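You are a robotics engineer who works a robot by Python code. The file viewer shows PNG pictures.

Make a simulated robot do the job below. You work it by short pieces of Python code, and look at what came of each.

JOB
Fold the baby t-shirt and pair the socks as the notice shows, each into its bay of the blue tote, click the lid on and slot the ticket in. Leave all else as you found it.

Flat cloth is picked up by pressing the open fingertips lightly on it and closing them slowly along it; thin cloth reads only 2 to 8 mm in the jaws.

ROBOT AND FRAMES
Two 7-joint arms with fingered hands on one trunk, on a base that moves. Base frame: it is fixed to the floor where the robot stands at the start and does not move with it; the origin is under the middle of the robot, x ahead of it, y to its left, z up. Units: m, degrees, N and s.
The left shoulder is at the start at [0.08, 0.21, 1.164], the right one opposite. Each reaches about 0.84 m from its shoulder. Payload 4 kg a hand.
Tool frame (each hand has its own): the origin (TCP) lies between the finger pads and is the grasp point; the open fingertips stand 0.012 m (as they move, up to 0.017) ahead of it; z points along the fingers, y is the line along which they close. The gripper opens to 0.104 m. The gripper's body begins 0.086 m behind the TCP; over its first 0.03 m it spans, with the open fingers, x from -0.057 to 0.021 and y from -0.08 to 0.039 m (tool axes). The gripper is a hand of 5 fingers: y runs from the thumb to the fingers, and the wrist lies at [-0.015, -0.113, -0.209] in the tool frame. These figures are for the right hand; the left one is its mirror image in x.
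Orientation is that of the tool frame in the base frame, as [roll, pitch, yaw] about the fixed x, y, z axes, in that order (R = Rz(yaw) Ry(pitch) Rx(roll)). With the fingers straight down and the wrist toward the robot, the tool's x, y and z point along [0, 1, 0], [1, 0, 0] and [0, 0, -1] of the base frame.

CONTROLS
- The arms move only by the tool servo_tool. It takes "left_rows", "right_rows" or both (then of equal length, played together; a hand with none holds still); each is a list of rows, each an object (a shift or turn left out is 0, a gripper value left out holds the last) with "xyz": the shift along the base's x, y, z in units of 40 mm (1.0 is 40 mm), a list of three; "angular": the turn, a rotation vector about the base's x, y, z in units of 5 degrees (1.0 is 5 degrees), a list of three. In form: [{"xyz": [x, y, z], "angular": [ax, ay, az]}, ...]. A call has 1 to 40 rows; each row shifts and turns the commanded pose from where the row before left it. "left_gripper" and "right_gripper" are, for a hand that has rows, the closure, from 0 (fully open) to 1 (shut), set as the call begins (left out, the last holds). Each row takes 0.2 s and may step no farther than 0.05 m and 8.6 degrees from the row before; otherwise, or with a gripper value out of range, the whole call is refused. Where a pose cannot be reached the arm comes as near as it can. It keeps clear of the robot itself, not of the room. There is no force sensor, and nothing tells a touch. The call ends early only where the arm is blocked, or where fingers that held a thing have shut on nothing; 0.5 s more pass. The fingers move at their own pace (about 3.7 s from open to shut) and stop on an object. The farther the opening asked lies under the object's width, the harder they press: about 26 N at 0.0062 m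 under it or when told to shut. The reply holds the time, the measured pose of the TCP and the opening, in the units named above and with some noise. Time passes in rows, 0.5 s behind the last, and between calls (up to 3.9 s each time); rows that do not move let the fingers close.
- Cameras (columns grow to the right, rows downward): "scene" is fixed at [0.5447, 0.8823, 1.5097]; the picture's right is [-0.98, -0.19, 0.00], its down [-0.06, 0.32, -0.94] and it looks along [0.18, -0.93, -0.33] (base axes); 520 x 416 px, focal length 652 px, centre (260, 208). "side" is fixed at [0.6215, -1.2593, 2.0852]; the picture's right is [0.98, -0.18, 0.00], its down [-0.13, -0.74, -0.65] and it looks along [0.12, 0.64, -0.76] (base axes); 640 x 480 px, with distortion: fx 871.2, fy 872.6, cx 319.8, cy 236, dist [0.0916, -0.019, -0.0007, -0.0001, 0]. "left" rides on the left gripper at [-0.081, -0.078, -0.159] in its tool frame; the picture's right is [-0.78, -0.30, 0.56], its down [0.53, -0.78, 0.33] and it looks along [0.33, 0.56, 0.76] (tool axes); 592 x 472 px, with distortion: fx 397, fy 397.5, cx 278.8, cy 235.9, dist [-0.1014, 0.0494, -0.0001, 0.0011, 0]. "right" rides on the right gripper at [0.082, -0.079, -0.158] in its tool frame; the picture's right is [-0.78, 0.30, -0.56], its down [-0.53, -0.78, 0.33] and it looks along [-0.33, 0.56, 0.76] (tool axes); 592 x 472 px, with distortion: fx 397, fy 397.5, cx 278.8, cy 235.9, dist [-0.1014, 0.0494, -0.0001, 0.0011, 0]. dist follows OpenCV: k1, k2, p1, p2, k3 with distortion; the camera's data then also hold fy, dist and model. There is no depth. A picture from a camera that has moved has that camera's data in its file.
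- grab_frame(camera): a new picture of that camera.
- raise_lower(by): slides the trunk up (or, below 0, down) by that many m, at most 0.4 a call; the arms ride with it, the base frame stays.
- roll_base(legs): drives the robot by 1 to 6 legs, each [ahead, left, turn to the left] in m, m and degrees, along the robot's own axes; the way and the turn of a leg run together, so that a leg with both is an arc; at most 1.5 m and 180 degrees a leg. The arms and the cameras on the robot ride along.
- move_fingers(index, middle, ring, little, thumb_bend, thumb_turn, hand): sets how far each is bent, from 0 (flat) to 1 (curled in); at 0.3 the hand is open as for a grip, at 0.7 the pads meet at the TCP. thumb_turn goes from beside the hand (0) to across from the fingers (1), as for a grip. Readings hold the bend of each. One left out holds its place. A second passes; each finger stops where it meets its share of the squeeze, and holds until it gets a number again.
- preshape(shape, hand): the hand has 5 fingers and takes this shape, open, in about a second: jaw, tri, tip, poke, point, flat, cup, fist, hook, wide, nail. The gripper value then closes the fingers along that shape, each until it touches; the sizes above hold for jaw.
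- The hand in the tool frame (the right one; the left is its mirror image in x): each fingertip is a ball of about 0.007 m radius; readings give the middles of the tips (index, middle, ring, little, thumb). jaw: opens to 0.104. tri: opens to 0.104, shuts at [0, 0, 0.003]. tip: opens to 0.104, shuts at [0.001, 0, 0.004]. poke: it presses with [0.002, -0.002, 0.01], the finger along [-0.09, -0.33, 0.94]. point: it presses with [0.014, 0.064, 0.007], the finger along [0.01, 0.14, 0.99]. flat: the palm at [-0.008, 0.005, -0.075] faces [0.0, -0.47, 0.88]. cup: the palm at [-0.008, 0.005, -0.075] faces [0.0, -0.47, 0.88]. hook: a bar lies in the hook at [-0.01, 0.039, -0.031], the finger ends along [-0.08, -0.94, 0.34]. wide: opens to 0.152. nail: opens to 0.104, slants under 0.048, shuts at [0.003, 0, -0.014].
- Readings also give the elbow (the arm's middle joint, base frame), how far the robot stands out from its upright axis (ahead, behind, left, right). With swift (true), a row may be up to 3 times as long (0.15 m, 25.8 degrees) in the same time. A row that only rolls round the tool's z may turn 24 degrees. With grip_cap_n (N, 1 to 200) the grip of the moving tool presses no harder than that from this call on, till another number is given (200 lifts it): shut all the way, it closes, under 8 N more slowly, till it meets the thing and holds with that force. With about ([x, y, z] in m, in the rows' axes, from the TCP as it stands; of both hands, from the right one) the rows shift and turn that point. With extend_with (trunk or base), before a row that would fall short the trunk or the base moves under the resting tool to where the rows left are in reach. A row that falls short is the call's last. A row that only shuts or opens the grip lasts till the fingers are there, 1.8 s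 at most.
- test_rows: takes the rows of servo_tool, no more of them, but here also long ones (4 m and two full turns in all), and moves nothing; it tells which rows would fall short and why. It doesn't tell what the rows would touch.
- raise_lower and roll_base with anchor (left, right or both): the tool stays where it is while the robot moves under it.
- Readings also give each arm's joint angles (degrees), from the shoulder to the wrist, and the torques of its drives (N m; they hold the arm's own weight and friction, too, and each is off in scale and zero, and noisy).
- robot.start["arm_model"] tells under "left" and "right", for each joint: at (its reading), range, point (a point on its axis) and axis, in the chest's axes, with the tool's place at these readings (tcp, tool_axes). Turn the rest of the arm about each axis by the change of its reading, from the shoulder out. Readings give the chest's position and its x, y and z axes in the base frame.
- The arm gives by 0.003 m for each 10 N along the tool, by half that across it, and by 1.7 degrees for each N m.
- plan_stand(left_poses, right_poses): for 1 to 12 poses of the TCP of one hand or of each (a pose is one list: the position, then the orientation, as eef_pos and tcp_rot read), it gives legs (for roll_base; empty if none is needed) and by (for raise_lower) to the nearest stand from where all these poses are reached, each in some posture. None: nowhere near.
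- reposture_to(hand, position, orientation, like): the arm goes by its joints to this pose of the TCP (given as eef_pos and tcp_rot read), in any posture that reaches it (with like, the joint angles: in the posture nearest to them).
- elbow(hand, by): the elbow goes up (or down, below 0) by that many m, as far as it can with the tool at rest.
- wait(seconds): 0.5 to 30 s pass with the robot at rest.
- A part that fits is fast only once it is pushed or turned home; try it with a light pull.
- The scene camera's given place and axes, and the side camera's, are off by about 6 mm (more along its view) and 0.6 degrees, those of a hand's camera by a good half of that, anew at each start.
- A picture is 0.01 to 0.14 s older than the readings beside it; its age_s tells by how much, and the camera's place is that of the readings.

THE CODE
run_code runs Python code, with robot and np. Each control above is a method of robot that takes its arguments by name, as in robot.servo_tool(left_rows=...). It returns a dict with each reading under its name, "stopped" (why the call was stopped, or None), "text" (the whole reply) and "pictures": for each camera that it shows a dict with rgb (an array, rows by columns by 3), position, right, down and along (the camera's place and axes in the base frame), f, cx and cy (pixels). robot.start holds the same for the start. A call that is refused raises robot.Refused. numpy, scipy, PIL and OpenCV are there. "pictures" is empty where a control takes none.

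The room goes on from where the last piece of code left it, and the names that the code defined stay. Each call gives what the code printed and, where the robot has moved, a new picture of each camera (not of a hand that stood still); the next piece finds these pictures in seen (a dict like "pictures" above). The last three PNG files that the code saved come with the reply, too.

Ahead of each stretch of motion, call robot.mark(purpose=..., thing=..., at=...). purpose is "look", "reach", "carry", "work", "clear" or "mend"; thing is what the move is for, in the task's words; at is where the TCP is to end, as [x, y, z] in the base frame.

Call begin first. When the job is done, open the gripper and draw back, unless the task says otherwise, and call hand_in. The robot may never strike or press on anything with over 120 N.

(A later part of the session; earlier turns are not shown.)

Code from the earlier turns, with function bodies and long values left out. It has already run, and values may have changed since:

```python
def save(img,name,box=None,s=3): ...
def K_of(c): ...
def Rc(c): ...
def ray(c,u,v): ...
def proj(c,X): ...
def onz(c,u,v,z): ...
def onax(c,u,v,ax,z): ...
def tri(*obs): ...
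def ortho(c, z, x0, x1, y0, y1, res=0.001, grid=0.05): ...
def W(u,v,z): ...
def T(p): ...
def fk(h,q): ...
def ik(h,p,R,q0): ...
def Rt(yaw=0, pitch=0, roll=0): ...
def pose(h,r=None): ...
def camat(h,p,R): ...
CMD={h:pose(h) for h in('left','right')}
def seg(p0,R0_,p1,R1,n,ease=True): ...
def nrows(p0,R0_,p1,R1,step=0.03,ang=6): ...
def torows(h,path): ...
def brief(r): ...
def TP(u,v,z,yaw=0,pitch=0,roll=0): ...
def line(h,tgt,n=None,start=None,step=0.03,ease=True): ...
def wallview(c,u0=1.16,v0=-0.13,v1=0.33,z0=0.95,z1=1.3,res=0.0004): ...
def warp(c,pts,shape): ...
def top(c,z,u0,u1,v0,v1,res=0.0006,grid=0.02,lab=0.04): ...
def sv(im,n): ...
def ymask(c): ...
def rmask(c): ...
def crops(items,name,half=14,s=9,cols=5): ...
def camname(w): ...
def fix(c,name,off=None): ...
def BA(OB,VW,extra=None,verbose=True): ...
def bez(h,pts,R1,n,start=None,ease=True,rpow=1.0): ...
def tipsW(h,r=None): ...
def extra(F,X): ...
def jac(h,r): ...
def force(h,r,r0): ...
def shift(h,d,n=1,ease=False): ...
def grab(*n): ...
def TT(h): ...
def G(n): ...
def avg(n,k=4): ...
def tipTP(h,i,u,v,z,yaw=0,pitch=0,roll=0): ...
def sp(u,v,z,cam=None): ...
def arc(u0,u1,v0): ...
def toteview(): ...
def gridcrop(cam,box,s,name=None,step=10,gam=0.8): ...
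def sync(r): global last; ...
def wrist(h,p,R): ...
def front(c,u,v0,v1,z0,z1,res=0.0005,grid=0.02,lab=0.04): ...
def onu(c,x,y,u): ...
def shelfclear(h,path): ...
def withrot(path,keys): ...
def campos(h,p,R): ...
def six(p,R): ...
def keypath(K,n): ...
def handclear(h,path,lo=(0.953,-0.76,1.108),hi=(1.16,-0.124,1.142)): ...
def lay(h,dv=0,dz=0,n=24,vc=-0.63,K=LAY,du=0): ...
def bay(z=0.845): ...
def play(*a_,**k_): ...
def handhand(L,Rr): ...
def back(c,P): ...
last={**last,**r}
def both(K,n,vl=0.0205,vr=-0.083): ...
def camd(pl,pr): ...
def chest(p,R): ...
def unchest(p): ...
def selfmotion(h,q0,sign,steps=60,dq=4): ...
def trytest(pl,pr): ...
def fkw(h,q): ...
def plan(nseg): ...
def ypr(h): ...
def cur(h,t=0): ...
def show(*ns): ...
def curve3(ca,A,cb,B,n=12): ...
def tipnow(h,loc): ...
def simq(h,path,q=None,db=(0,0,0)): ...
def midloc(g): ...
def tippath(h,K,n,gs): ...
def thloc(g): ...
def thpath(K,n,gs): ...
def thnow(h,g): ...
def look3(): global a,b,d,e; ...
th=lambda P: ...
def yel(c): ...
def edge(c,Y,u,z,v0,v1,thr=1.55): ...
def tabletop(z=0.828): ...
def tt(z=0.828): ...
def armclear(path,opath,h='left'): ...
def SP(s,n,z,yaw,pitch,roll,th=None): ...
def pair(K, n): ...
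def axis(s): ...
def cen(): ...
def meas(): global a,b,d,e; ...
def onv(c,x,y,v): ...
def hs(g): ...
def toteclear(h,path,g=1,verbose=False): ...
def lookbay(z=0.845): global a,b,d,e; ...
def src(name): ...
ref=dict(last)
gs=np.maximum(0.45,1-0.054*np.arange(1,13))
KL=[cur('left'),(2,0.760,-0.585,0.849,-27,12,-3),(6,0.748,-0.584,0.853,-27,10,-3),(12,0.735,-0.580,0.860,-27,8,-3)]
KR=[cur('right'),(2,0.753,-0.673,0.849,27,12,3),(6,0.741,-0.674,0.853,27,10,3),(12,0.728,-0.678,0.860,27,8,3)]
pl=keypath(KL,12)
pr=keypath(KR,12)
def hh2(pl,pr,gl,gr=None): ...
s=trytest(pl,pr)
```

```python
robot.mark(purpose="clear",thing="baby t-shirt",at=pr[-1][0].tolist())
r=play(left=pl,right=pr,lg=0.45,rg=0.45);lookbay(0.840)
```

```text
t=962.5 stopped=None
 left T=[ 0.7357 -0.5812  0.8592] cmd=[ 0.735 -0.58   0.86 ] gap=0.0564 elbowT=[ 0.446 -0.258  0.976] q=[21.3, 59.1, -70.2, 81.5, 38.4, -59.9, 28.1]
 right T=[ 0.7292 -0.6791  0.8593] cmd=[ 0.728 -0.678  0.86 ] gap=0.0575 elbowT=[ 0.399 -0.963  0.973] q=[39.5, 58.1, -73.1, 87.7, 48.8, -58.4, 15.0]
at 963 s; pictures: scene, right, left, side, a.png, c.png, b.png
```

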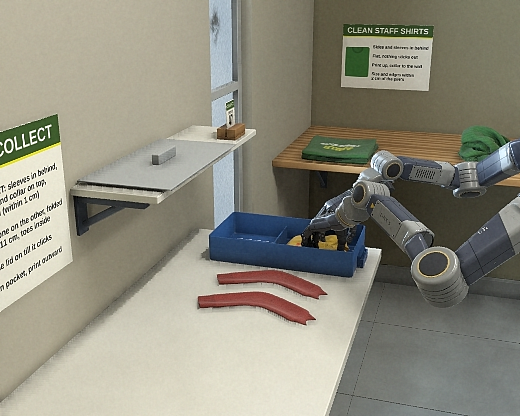

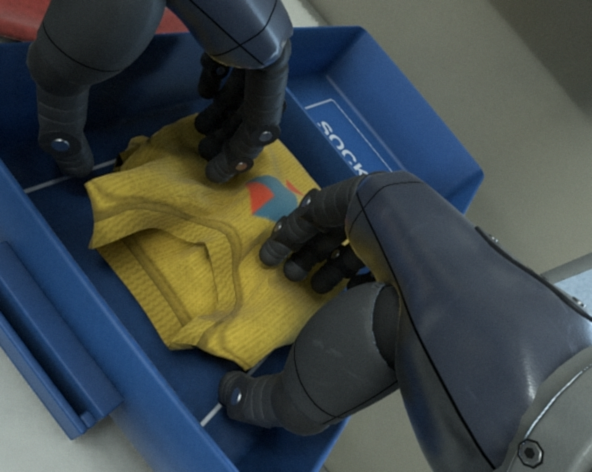

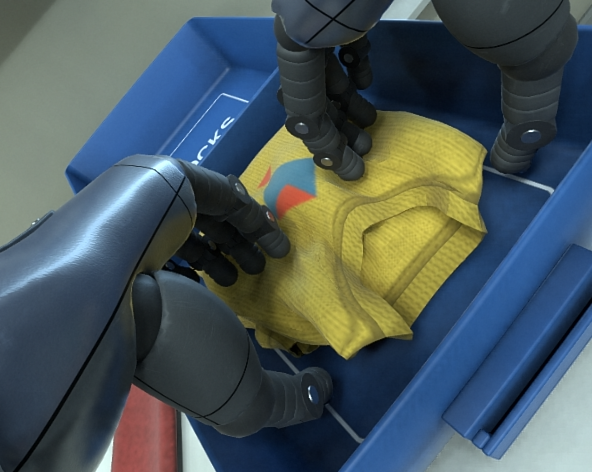

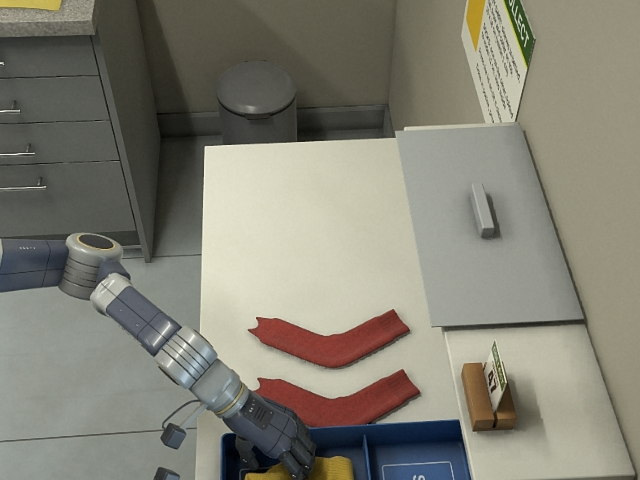

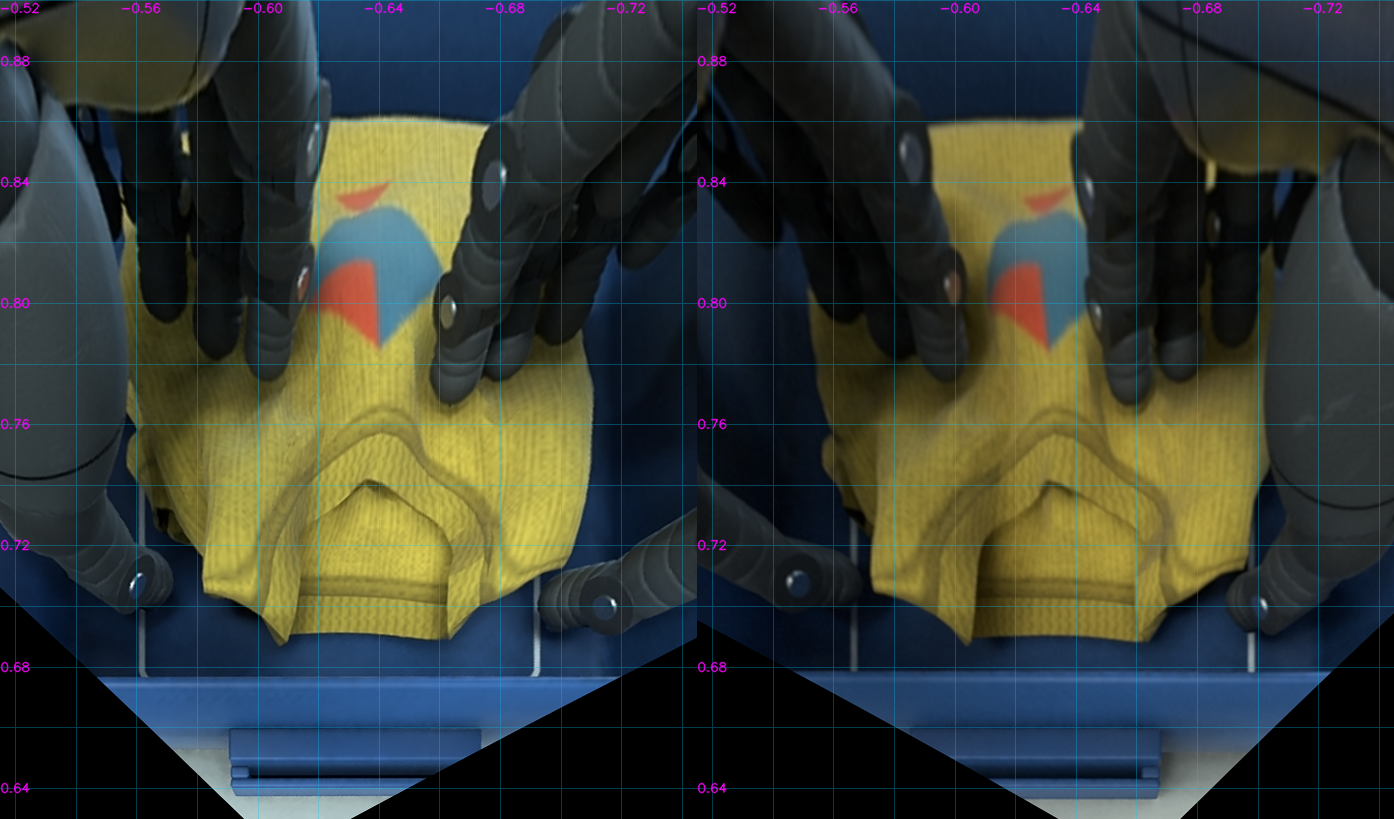

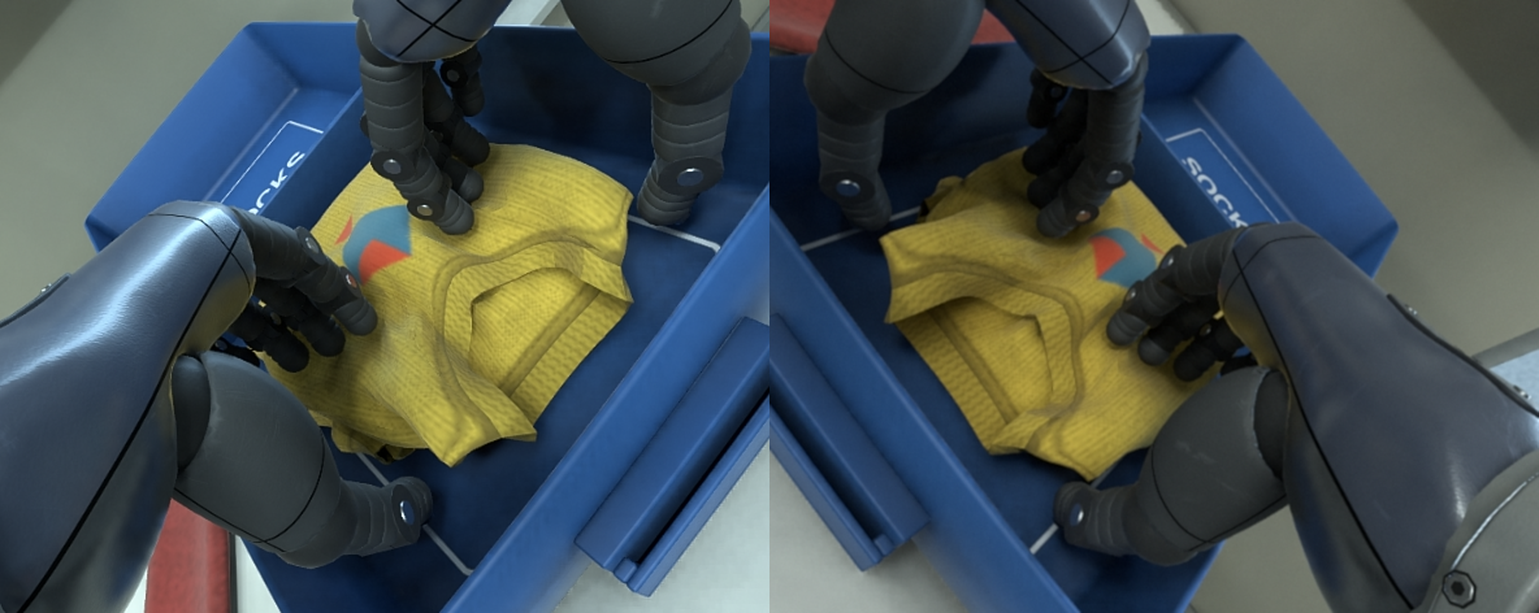

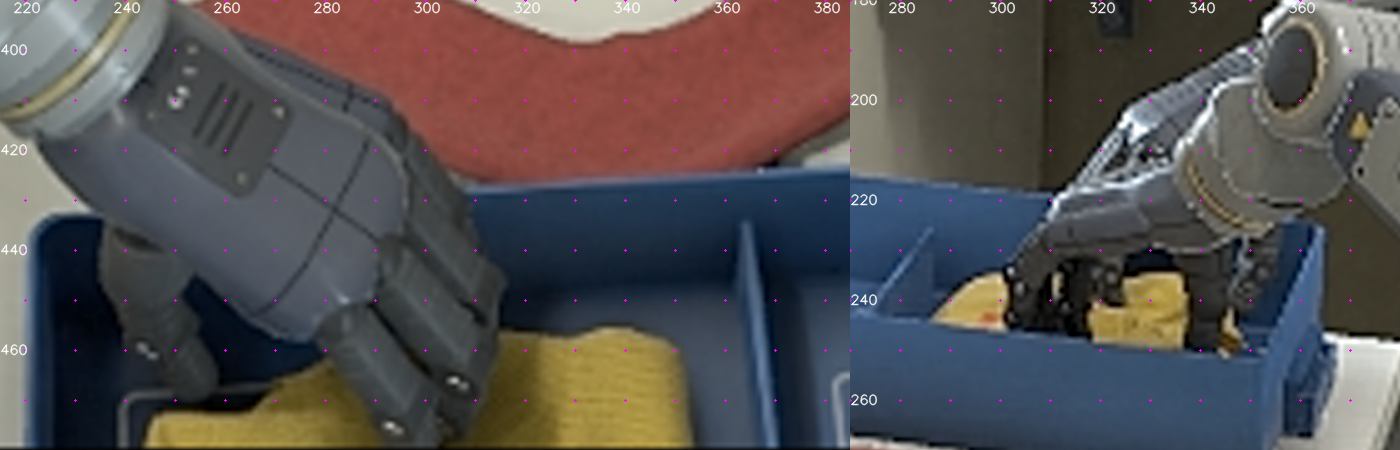

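```python
a,b,d,e=avg('left',6),avg('right',6),avg('side',10),avg('scene',10)
P9=dict(left=a,right=b,side=d,scene=e)
gridcrop(a,(230,100,500,370),4.4,'a.png',step=20,gam=0.8)
gridcrop(b,(70,100,340,380),4.3,'b.png',step=20,gam=0.8)
```

```text
at 963 s; pictures: a.png, b.png
```

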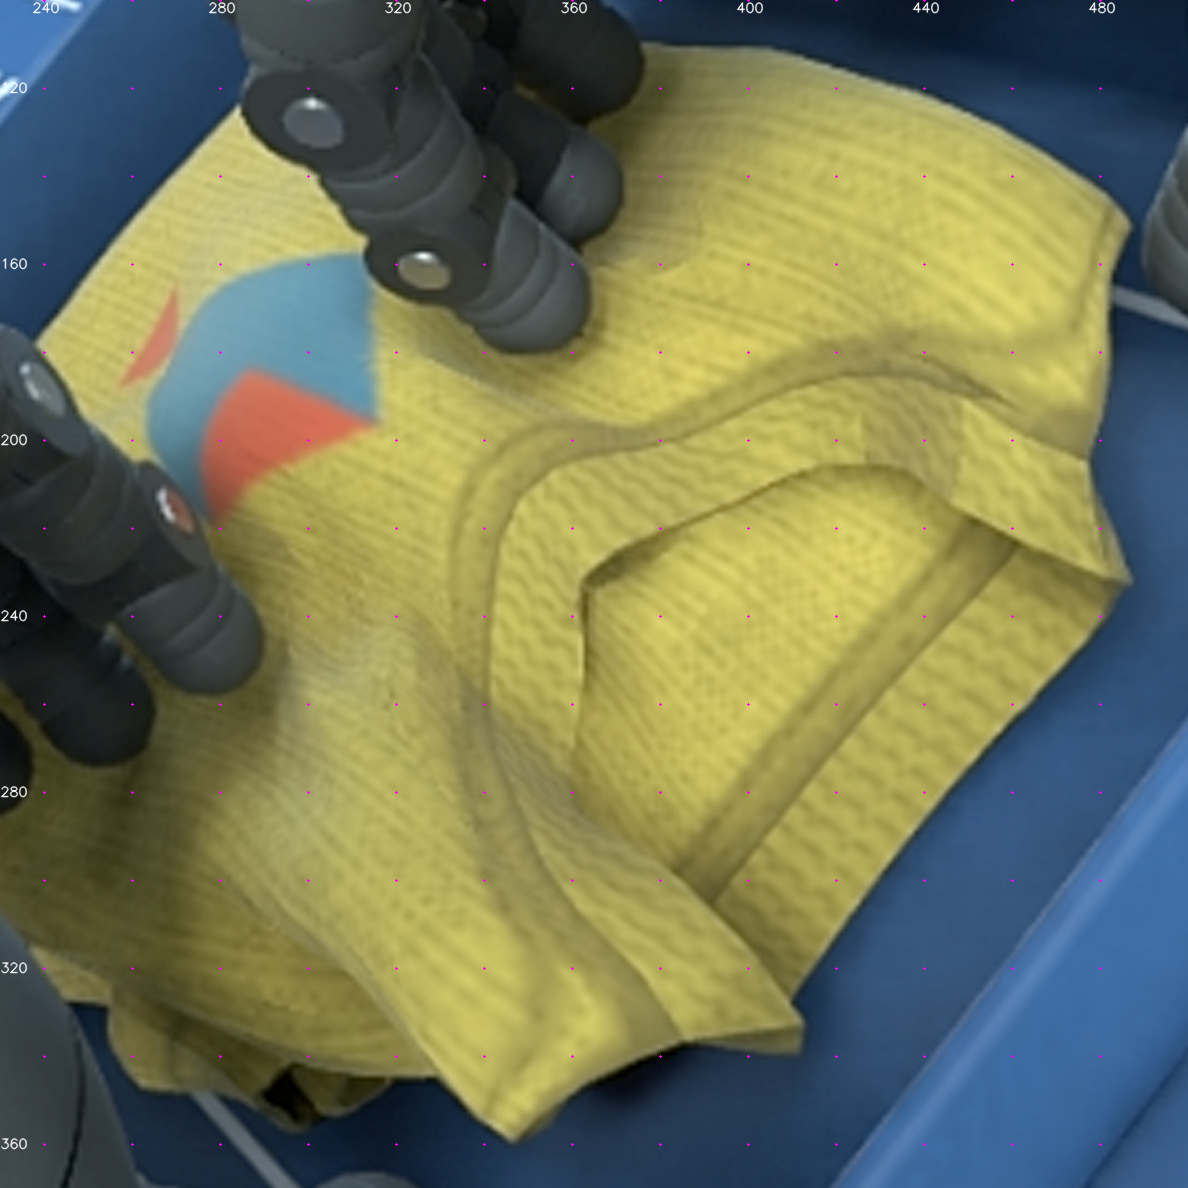

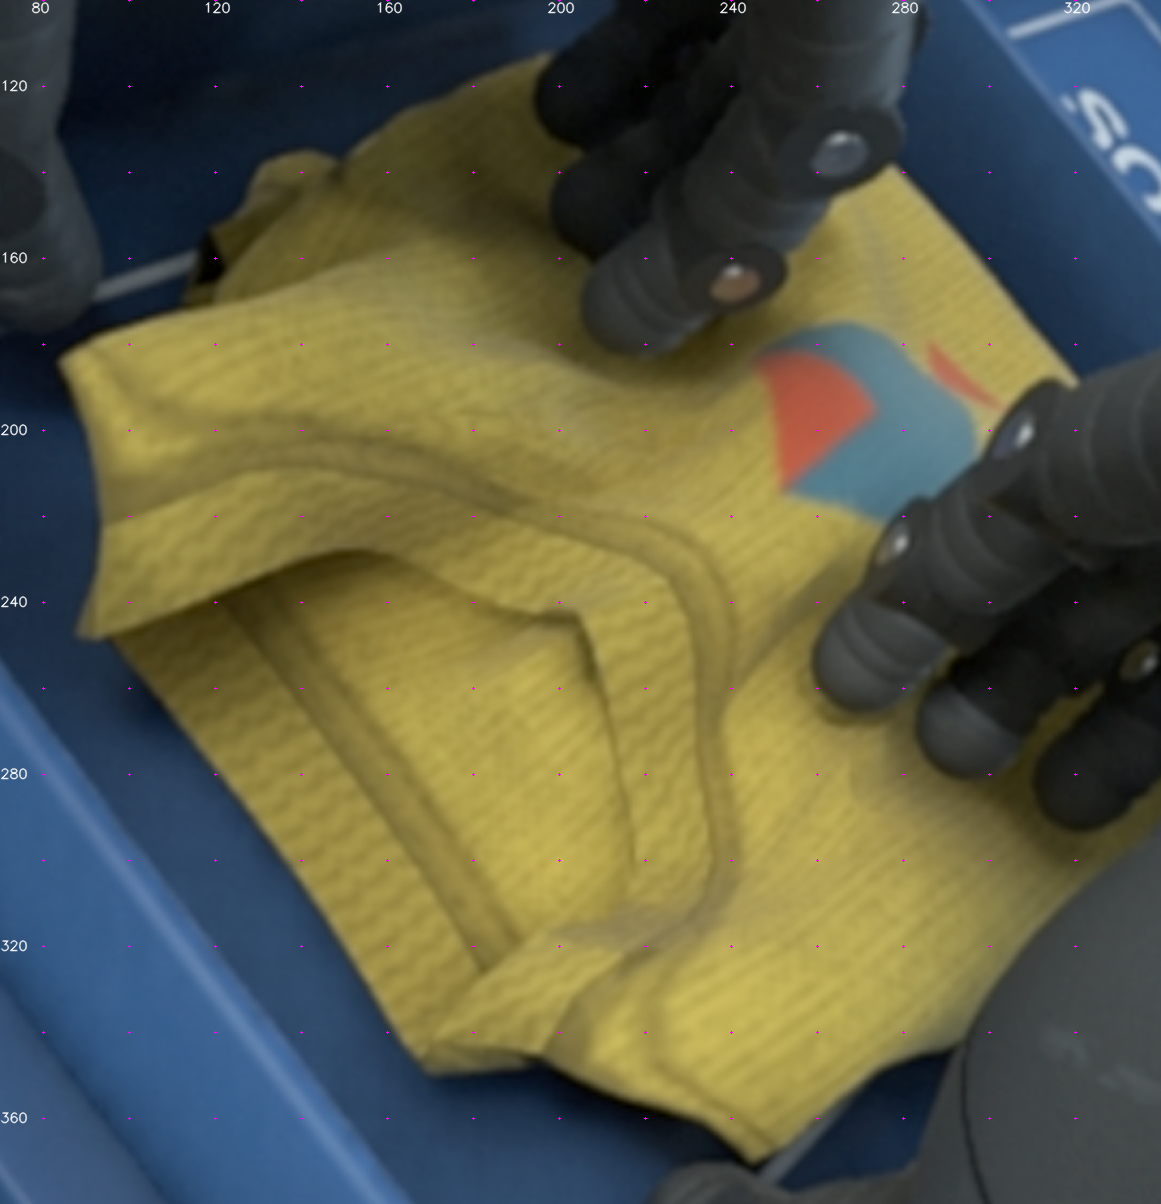

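```python
pts={'Lsh':((346.5,359),(84,184)),'Lcol':((412,333),(88.5,247)),'Rcol':((486.5,231.5),(168,346)),'Rsh':((486.5,151.5),(245,370)),'colV':((362.5,232),(204,242)),
'nose':((315.5,196),(251.5,213.5)),'redin':((287,184),(273.5,194.5)),'tailL':((257,188),(286,180)),'tailR':((270,165.5),(302,194.5)),'Lneck':((385,336),(94,222)),'Rneck':((477,204.5),(196,345)),'hemL':((296,349),(118,160))}
for k,(p,q) in pts.items():
    X,res=tri((a,*p),(b,*q));print(k,T(X).round(4),np.round(res,4))
for h in('left','right'):print(h,T(tipsW(h)).round(3))
gridcrop(d,(215,420,385,480),8,'a.png',step=5)
gridcrop(e,(270,205,380,265),11,'b.png',step=5)
```

```text
Lsh [ 0.6923 -0.5851  0.8631] [0.0001 0.0001]
Lcol [ 0.6815 -0.6085  0.8546] [0.0006 0.0006]
Rcol [ 0.6876 -0.6621  0.8435] [0.0003 0.0003]
Rsh [ 0.7055 -0.6928  0.8523] [0.0003 0.0003]
colV [ 0.7308 -0.6327  0.8545] [0. 0.]
nose [ 0.7611 -0.6346  0.8636] [0.0001 0.0001]
redin [ 0.7824 -0.6323  0.8658] [0.0001 0.0001]
tailL [ 0.8253 -0.6243  0.8469] [0.0004 0.0004]
tailR [ 0.8195 -0.6397  0.8543] [0.0005 0.0005]
Lneck [ 0.6876 -0.6012  0.8592] [0.0002 0.0002]
Rneck [ 0.6961 -0.6696  0.8483] [0.0002 0.0002]
hemL [ 0.7257 -0.5701  0.8456] [0.0003 0.0003]
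left [[ 0.764 -0.602  0.861]
 [ 0.773 -0.588  0.86 ]
 [ 0.78  -0.573  0.864]
 [ 0.788 -0.559  0.874]
 [ 0.703 -0.566  0.851]]
right [[ 0.758 -0.659  0.861]
 [ 0.767 -0.672  0.86 ]
 [ 0.774 -0.687  0.863]
 [ 0.781 -0.702  0.874]
 [ 0.697 -0.695  0.851]]
at 963 s; pictures: a.png, b.png
```

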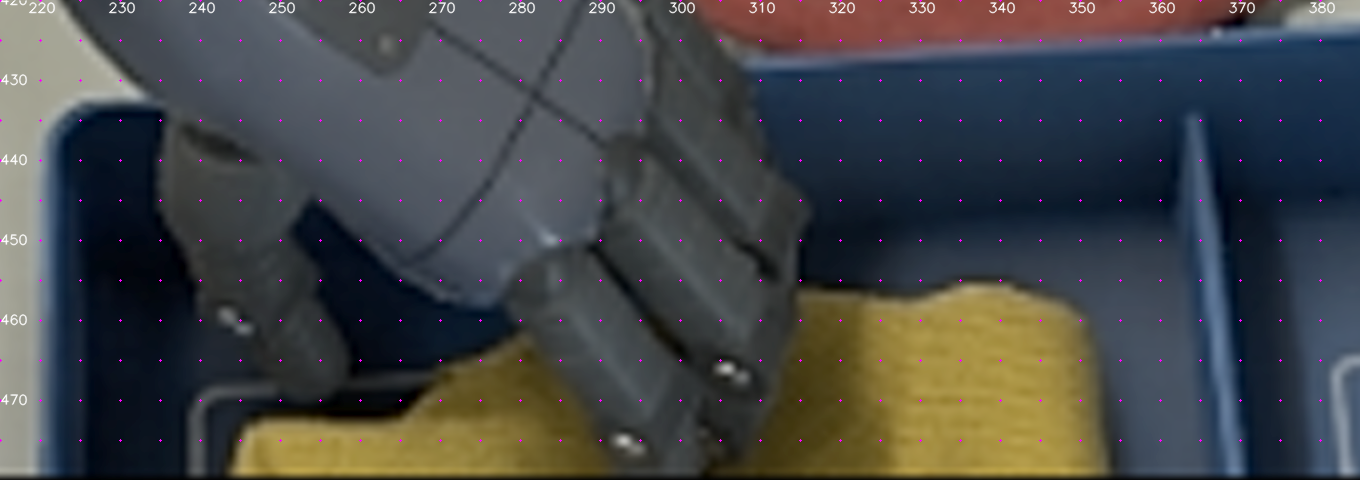

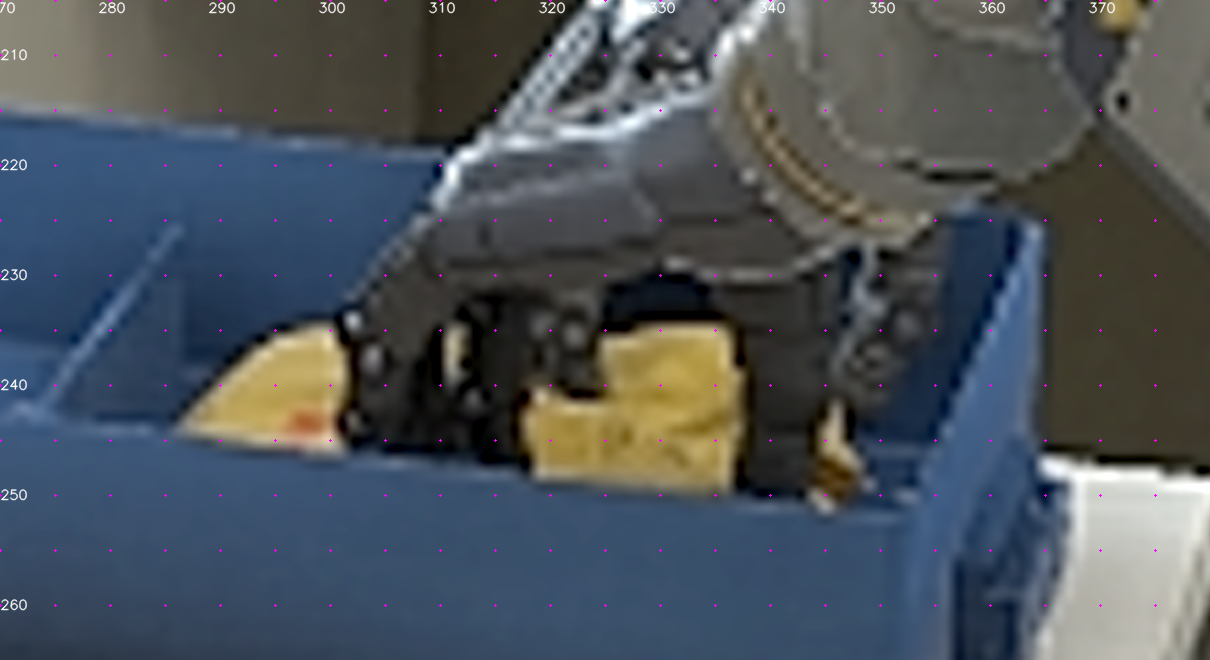

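```python
for nm,(x,y,z) in {'apex':(352.3,468,0.838),'apex2':(353.3,478,0.838),'outl near':(239.4,476,0.825),'outl left':(255,468,0.825),'Lsh':(245,473.5,0.863),'div top':(364,435,0.865),'div floor':(362.5,447,0.825),'Lside':(325,457,0.84),'Lside2':(338,455.3,0.845),'socks outl':(382,470,0.825)}.items():
    print(nm,T(onz(d,x,y,z)).round(4))
print(T(d['position']),T(a['position']),T(b['position']))
# far silhouette tangent lines
for cam,(x,y) in ((a,(255,157)),(b,(300,163))):
    for z in(0.84,0.845,0.85):print(T(onz(cam,x,y,z)).round(4),end=' ')
    print()
for (x,y) in((400,110),(440,120),(470,138)):
    print([T(onz(a,x,y,z)).round(3).tolist() for z in(0.84,0.85,0.855)])
for (x,y) in((190,114),(160,128),(140,135)):
    print([T(onz(b,x,y,z)).round(3).tolist() for z in(0.835,0.84,0.85)])
for (x,y) in((240,327),(265,347),(296,356)):
    print([T(onz(a,x,y,z)).round(3).tolist() for z in(0.83,0.84,0.85)])
for (x,y) in((292,343),(305,325),(330,297)):
    print([T(onz(b,x,y,z)).round(3).tolist() for z in(0.83,0.84,0.85)])
```

```text
apex [ 0.8539 -0.5734  0.838 ]
apex2 [ 0.8539 -0.5896  0.838 ]
outl near [ 0.6804 -0.5685  0.825 ]
outl left [ 0.7045 -0.557   0.825 ]
Lsh [ 0.691  -0.5836  0.863 ]
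div top [ 0.8749 -0.5337  0.865 ]
div floor [ 0.8743 -0.5329  0.825 ]
Lside [ 0.8133 -0.5536  0.84  ]
Lside2 [ 0.8333 -0.5546  0.845 ]
socks outl [ 0.9005 -0.5732  0.825 ]
[ 0.7559 -1.1832  2.0852] [ 0.6175 -0.6014  1.0038] [ 0.6085 -0.6608  1.0136]
[ 0.8607 -0.6438  0.84  ] [ 0.8533 -0.6425  0.845 ] [ 0.8458 -0.6413  0.85  ] 
[ 0.8607 -0.6167  0.84  ] [ 0.8535 -0.618   0.845 ] [ 0.8462 -0.6192  0.85  ] 
[[0.775, -0.71, 0.84], [0.765, -0.704, 0.85], [0.761, -0.7, 0.855]]
[[0.747, -0.711, 0.84], [0.739, -0.704, 0.85], [0.735, -0.701, 0.855]]
[[0.725, -0.705, 0.84], [0.718, -0.699, 0.85], [0.715, -0.695, 0.855]]
[[0.803, -0.548, 0.835], [0.798, -0.551, 0.84], [0.787, -0.558, 0.85]]
[[0.773, -0.552, 0.835], [0.769, -0.555, 0.84], [0.76, -0.561, 0.85]]
[[0.757, -0.553, 0.835], [0.753, -0.556, 0.84], [0.745, -0.562, 0.85]]
[[0.776, -0.552, 0.83], [0.767, -0.555, 0.84], [0.758, -0.557, 0.85]]
[[0.753, -0.555, 0.83], [0.745, -0.558, 0.84], [0.737, -0.561, 0.85]]
[[0.733, -0.564, 0.83], [0.727, -0.567, 0.84], [0.72, -0.569, 0.85]]
[[0.754, -0.706, 0.83], [0.746, -0.704, 0.84], [0.738, -0.701, 0.85]]
[[0.771, -0.705, 0.83], [0.762, -0.703, 0.84], [0.753, -0.7, 0.85]]
[[0.804, -0.705, 0.83], [0.793, -0.703, 0.84], [0.783, -0.7, 0.85]]
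at 963 s; pictures: none, as the robot has not moved
```

```python
KL=[cur('left'),(3,0.741,-0.581,0.877,-28,6,-3),(6,0.750,-0.585,0.876,-29,4,-3),(10,0.751,-0.587,0.849,-30,3,-3),(11,0.750,-0.587,0.8485,-30,3,-3),(18,0.734,-0.584,0.8485,-30,3,-3)]
KR=[cur('right'),(3,0.735,-0.678,0.877,28,6,3),(6,0.746,-0.675,0.876,29,4,3),(10,0.747,-0.674,0.849,30,3,3),(11,0.746,-0.674,0.8485,30,3,3),(18,0.727,-0.674,0.8485,30,3,3)]
pl=keypath(KL,18);pr=keypath(KR,18)
gs=np.r_[0.45,0.45,np.minimum(0.84,0.45+0.054*np.arange(1,17))]
s=trytest(pl,pr);print(s,handhand(pl,pr),hh2(pl,pr,gs),camd(pl,pr),toteclear('left',pl,gs,True),toteclear('right',pr,gs,True))
print(simq('left',pl)[[9,17]].round(0),simq('right',pr)[[9,17]].round(0))
```

```text
every row is in reach -0.01 -0.0096 0.046 (np.float64(0.0084), 0, 0, (np.float64(0.0), np.float64(-0.054), np.float64(-0.025))) (np.float64(0.0073), 0, 2, (np.float64(0.0), np.float64(-0.054), np.float64(-0.025)))
[[ 16.  63. -68.  71.  47. -60.  20.   0.]
 [ 19.  61. -70.  76.  45. -62.  22.   0.]] [[ 33.  62. -72.  78.  56. -60.   8.   0.]
 [ 36.  60. -73.  83.  54. -61.  11.   0.]]
at 963 s; pictures: scene, side
```

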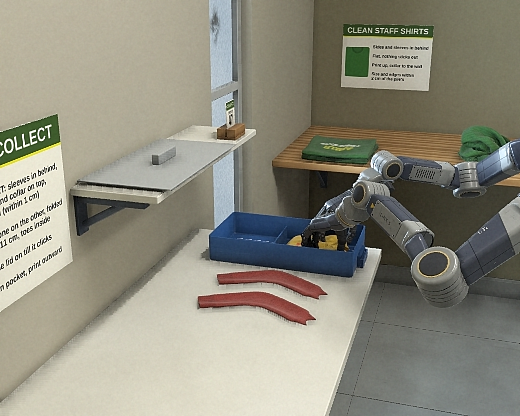

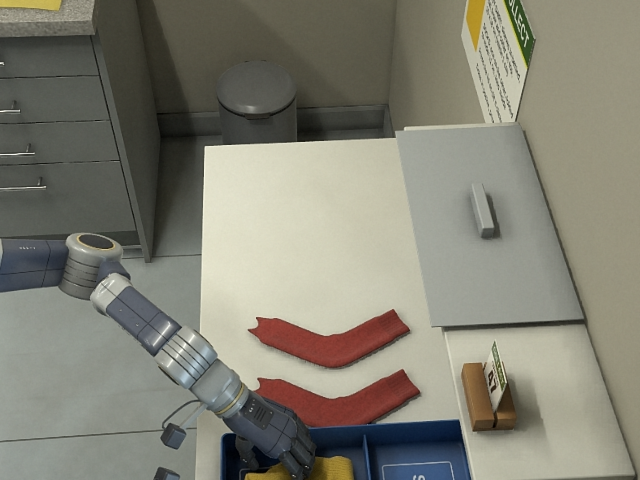

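```python
KL=[cur('left'),(3,0.741,-0.581,0.877,-30,7,-3),(6,0.750,-0.584,0.876,-32,5,-3),(10,0.751,-0.585,0.849,-33,4,-3),(11,0.750,-0.585,0.8485,-33,4,-3),(16,0.739,-0.583,0.8485,-33,4,-3)]
KR=[cur('right'),(3,0.735,-0.678,0.877,30,7,3),(6,0.745,-0.677,0.876,32,5,3),(10,0.745,-0.676,0.849,33,4,3),(11,0.744,-0.676,0.8485,33,4,3),(16,0.732,-0.676,0.8485,33,4,3)]
pl=keypath(KL,16);pr=keypath(KR,16)
gs=np.r_[0.45,0.45,np.minimum(0.84,0.45+0.054*np.arange(1,15))]
s=trytest(pl,pr);print(s,handhand(pl,pr),hh2(pl,pr,gs),camd(pl,pr),toteclear('left',pl,gs,True),toteclear('right',pr,gs,True))
def lookbay(z=0.845):
    global a,b,d,e
    a,b,d,e=avg('left',4),avg('right',4),avg('side',8),avg('scene',8)
    sv(np.hstack([top(a,z,0.63,0.90,-0.745,-0.515,res=0.00033),top(b,z,0.63,0.90,-0.745,-0.515,res=0.00033)]),'a.png')
    gridcrop(d,(215,420,385,480),8,'b.png',step=5)
ref=dict(last)
if 'every' in s and camd(pl,pr)>0.0495 and hh2(pl,pr,gs)>-0.006:
    robot.mark(purpose="work",thing="baby t-shirt",at=pr[-1][0].tolist())
    r=play(left=pl[:2],right=pr[:2],quiet=True)
    r=play(left=pl[2:],right=pr[2:],lg=0.84,rg=0.84);lookbay(0.845)
    for h in('left','right'):print(h,force(h,r,ref).round(1))
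```

```text
every row is in reach 0.005 0.0051 0.061 (np.float64(0.0074), 1, 0, (np.float64(0.0), np.float64(-0.054), np.float64(-0.025))) (np.float64(0.0069), 1, 1, (np.float64(0.0), np.float64(-0.054), np.float64(-0.025)))
t=967.2 stopped=None
 left T=[ 0.7398 -0.584   0.8477] cmd=[ 0.739  -0.583   0.8485] gap=0.0103 elbowT=[ 0.455 -0.266  0.984] q=[18.9, 60.9, -68.5, 74.6, 47.7, -59.7, 16.7]
 right T=[ 0.7332 -0.6773  0.8471] cmd=[ 0.732  -0.676   0.8485] gap=0.0138 elbowT=[ 0.412 -0.957  0.984] q=[36.6, 60.6, -72.6, 81.1, 57.4, -59.2, 5.2]
left [-0.2  0.3 -0.5]
right [ 0.8 -0.5 -0.4]
at 967 s; pictures: scene, right, left, side, a.png, b.png
```

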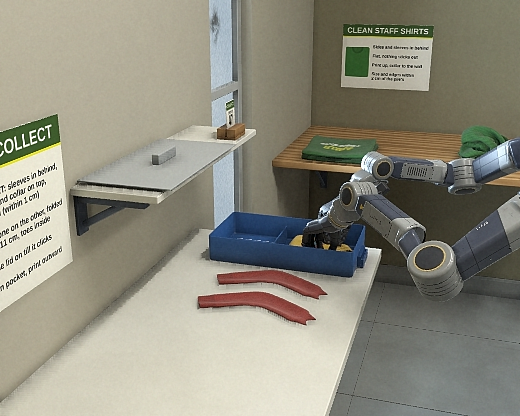

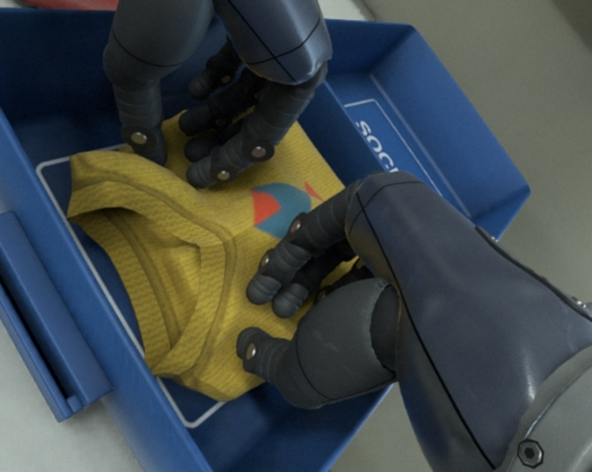

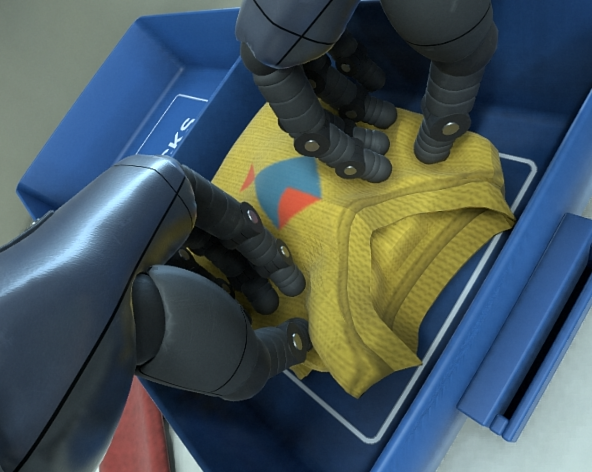

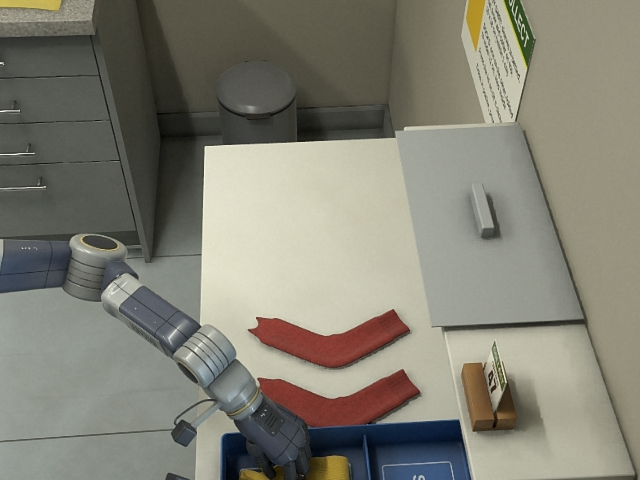

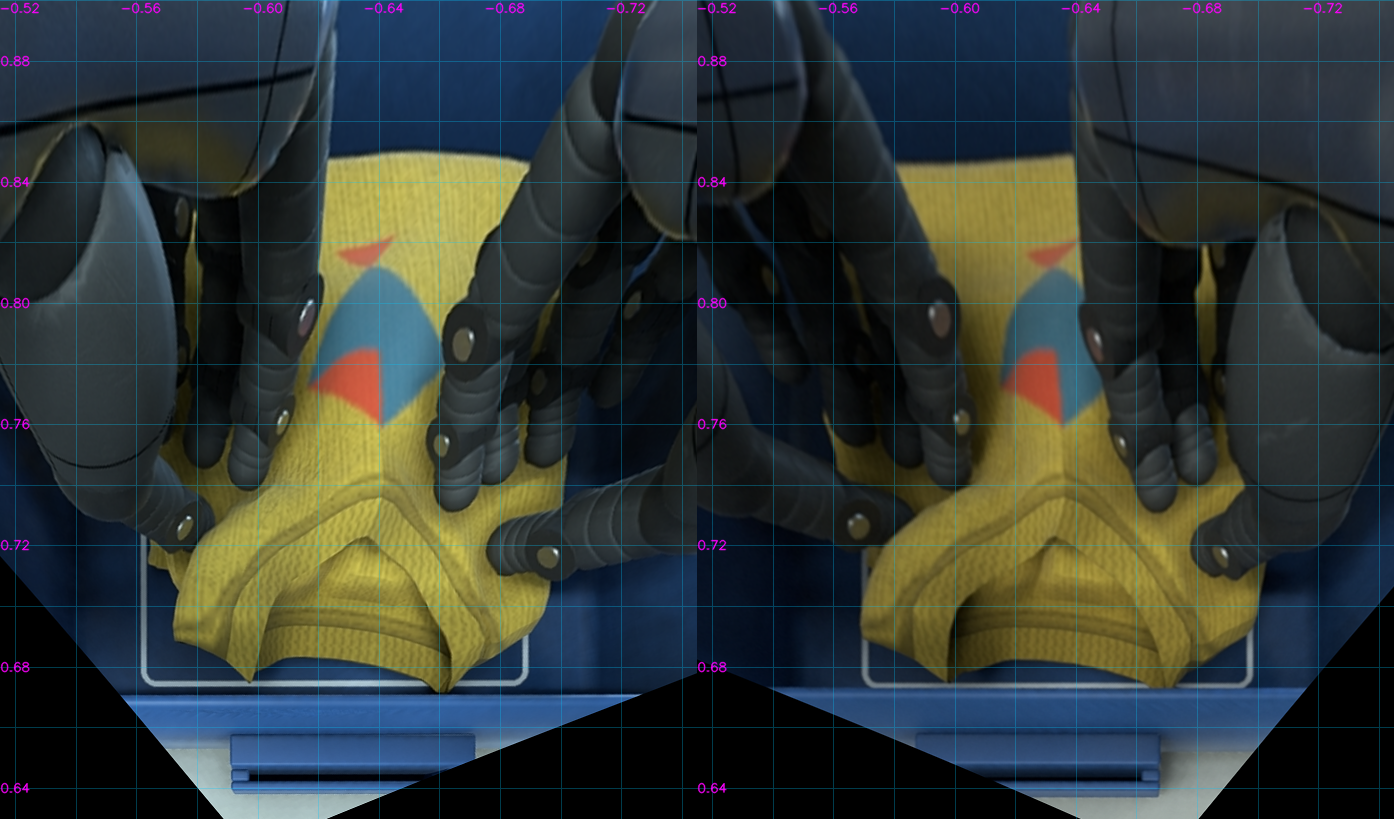

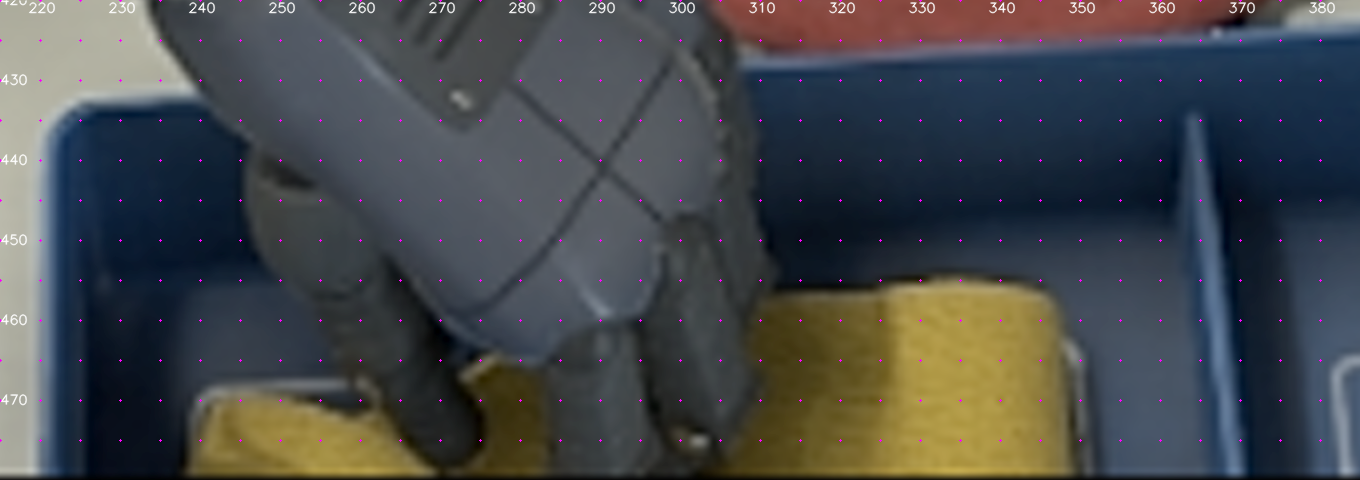

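```python
def featpick(cam,uvz):  # table point -> pixel
    return proj(cam,W(*uvz)[None])[0]
def tri_top(pa,pb,z=0.845):
    # points read from the two top views (u,v at height z)
    xa=np.ravel(proj(a,W(*pa,z)[None]));xb=np.ravel(proj(b,W(*pb,z)[None]))
    X,res=tri((a,*xa[:2]),(b,*xb[:2]));return T(X).round(4),np.round(res,4)
def tv(px,py,half):
    return 0.90-py*0.00033,-0.515-(px-697*half)*0.00033
for k,(p,q) in {'Lcol':((250,683),(948,683)),'Rcol':((447,692),(1170,688)),'Lsh':((175,639),(862,638)),'Rsh':((548,615),(1258,622)),'nose':((382,427),(1061,427)),'redin':((378,348),(1053,350)),'tailL':((336,250),(1026,254)),'colV':((366,537),(1056,537))}.items():
    print(k,*tri_top(tv(*p,0),tv(*q,1)))
print(T(onz(d,347.8,470,0.838)).round(4))
```

```text
Lcol [ 0.6749 -0.5975  0.8442] [0. 0.]
Rcol [ 0.6784 -0.6716  0.8243] [0.0011 0.0011]
Lsh [ 0.6862 -0.5739  0.8526] [0. 0.]
Rsh [ 0.7007 -0.7025  0.8341] [0.001 0.001]
nose [ 0.7486 -0.6375  0.8575] [0. 0.]
redin [ 0.7698 -0.6355  0.86  ] [0.0002 0.0002]
tailL [ 0.8105 -0.6248  0.8502] [0.0004 0.0004]
colV [ 0.7197 -0.6345  0.8501] [0. 0.]
[ 0.8467 -0.5762  0.838 ]
at 967 s; pictures: none, as the robot has not moved
```

```python
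KL=[cur('left'),(5,0.728,-0.582,0.8485,-33,4,-3),(6,0.7275,-0.582,0.852,-33,4,-3),(10,0.728,-0.580,0.895,-32,6,-3)]
KR=[cur('right'),(5,0.721,-0.676,0.8485,33,4,3),(6,0.7205,-0.676,0.852,33,4,3),(10,0.722,-0.678,0.895,32,6,3)]
pl=keypath(KL,10);pr=keypath(KR,10)
s=trytest(pl,pr);print(s,hh2(pl,pr,0.84),camd(pl,pr),toteclear('left',pl,0.84,True),toteclear('right',pr,0.84,True),simq('left',pl)[-1].round(0))
if 'every' in s and camd(pl,pr)>0.0495:
    robot.mark(purpose="work",thing="baby t-shirt",at=pr[4][0].tolist())
    r=play(left=pl,right=pr);lookbay(0.845)
```

```text
every row is in reach 0.0116 0.068 (np.float64(0.0089), 8, 0, (np.float64(-0.043), np.float64(0.01), np.float64(-0.014))) (np.float64(0.0089), 8, 1, (np.float64(-0.043), np.float64(0.01), np.float64(-0.014))) [ 21.  64. -67.  82.  48. -65.  21.   0.]
t=970.4 stopped=None
 left T=[ 0.7295 -0.581   0.8941] cmd=[ 0.728 -0.58   0.895] gap=0.0175 elbowT=[ 0.458 -0.257  0.997] q=[20.8, 63.7, -67.0, 81.5, 47.5, -64.7, 20.7]
 right T=[ 0.7227 -0.6797  0.8934] cmd=[ 0.722 -0.678  0.895] gap=0.0138 elbowT=[ 0.412 -0.966  0.995] q=[38.3, 63.1, -69.6, 87.4, 57.4, -64.1, 9.0]
at 970 s; pictures: scene, right, left, side, a.png, b.png
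```

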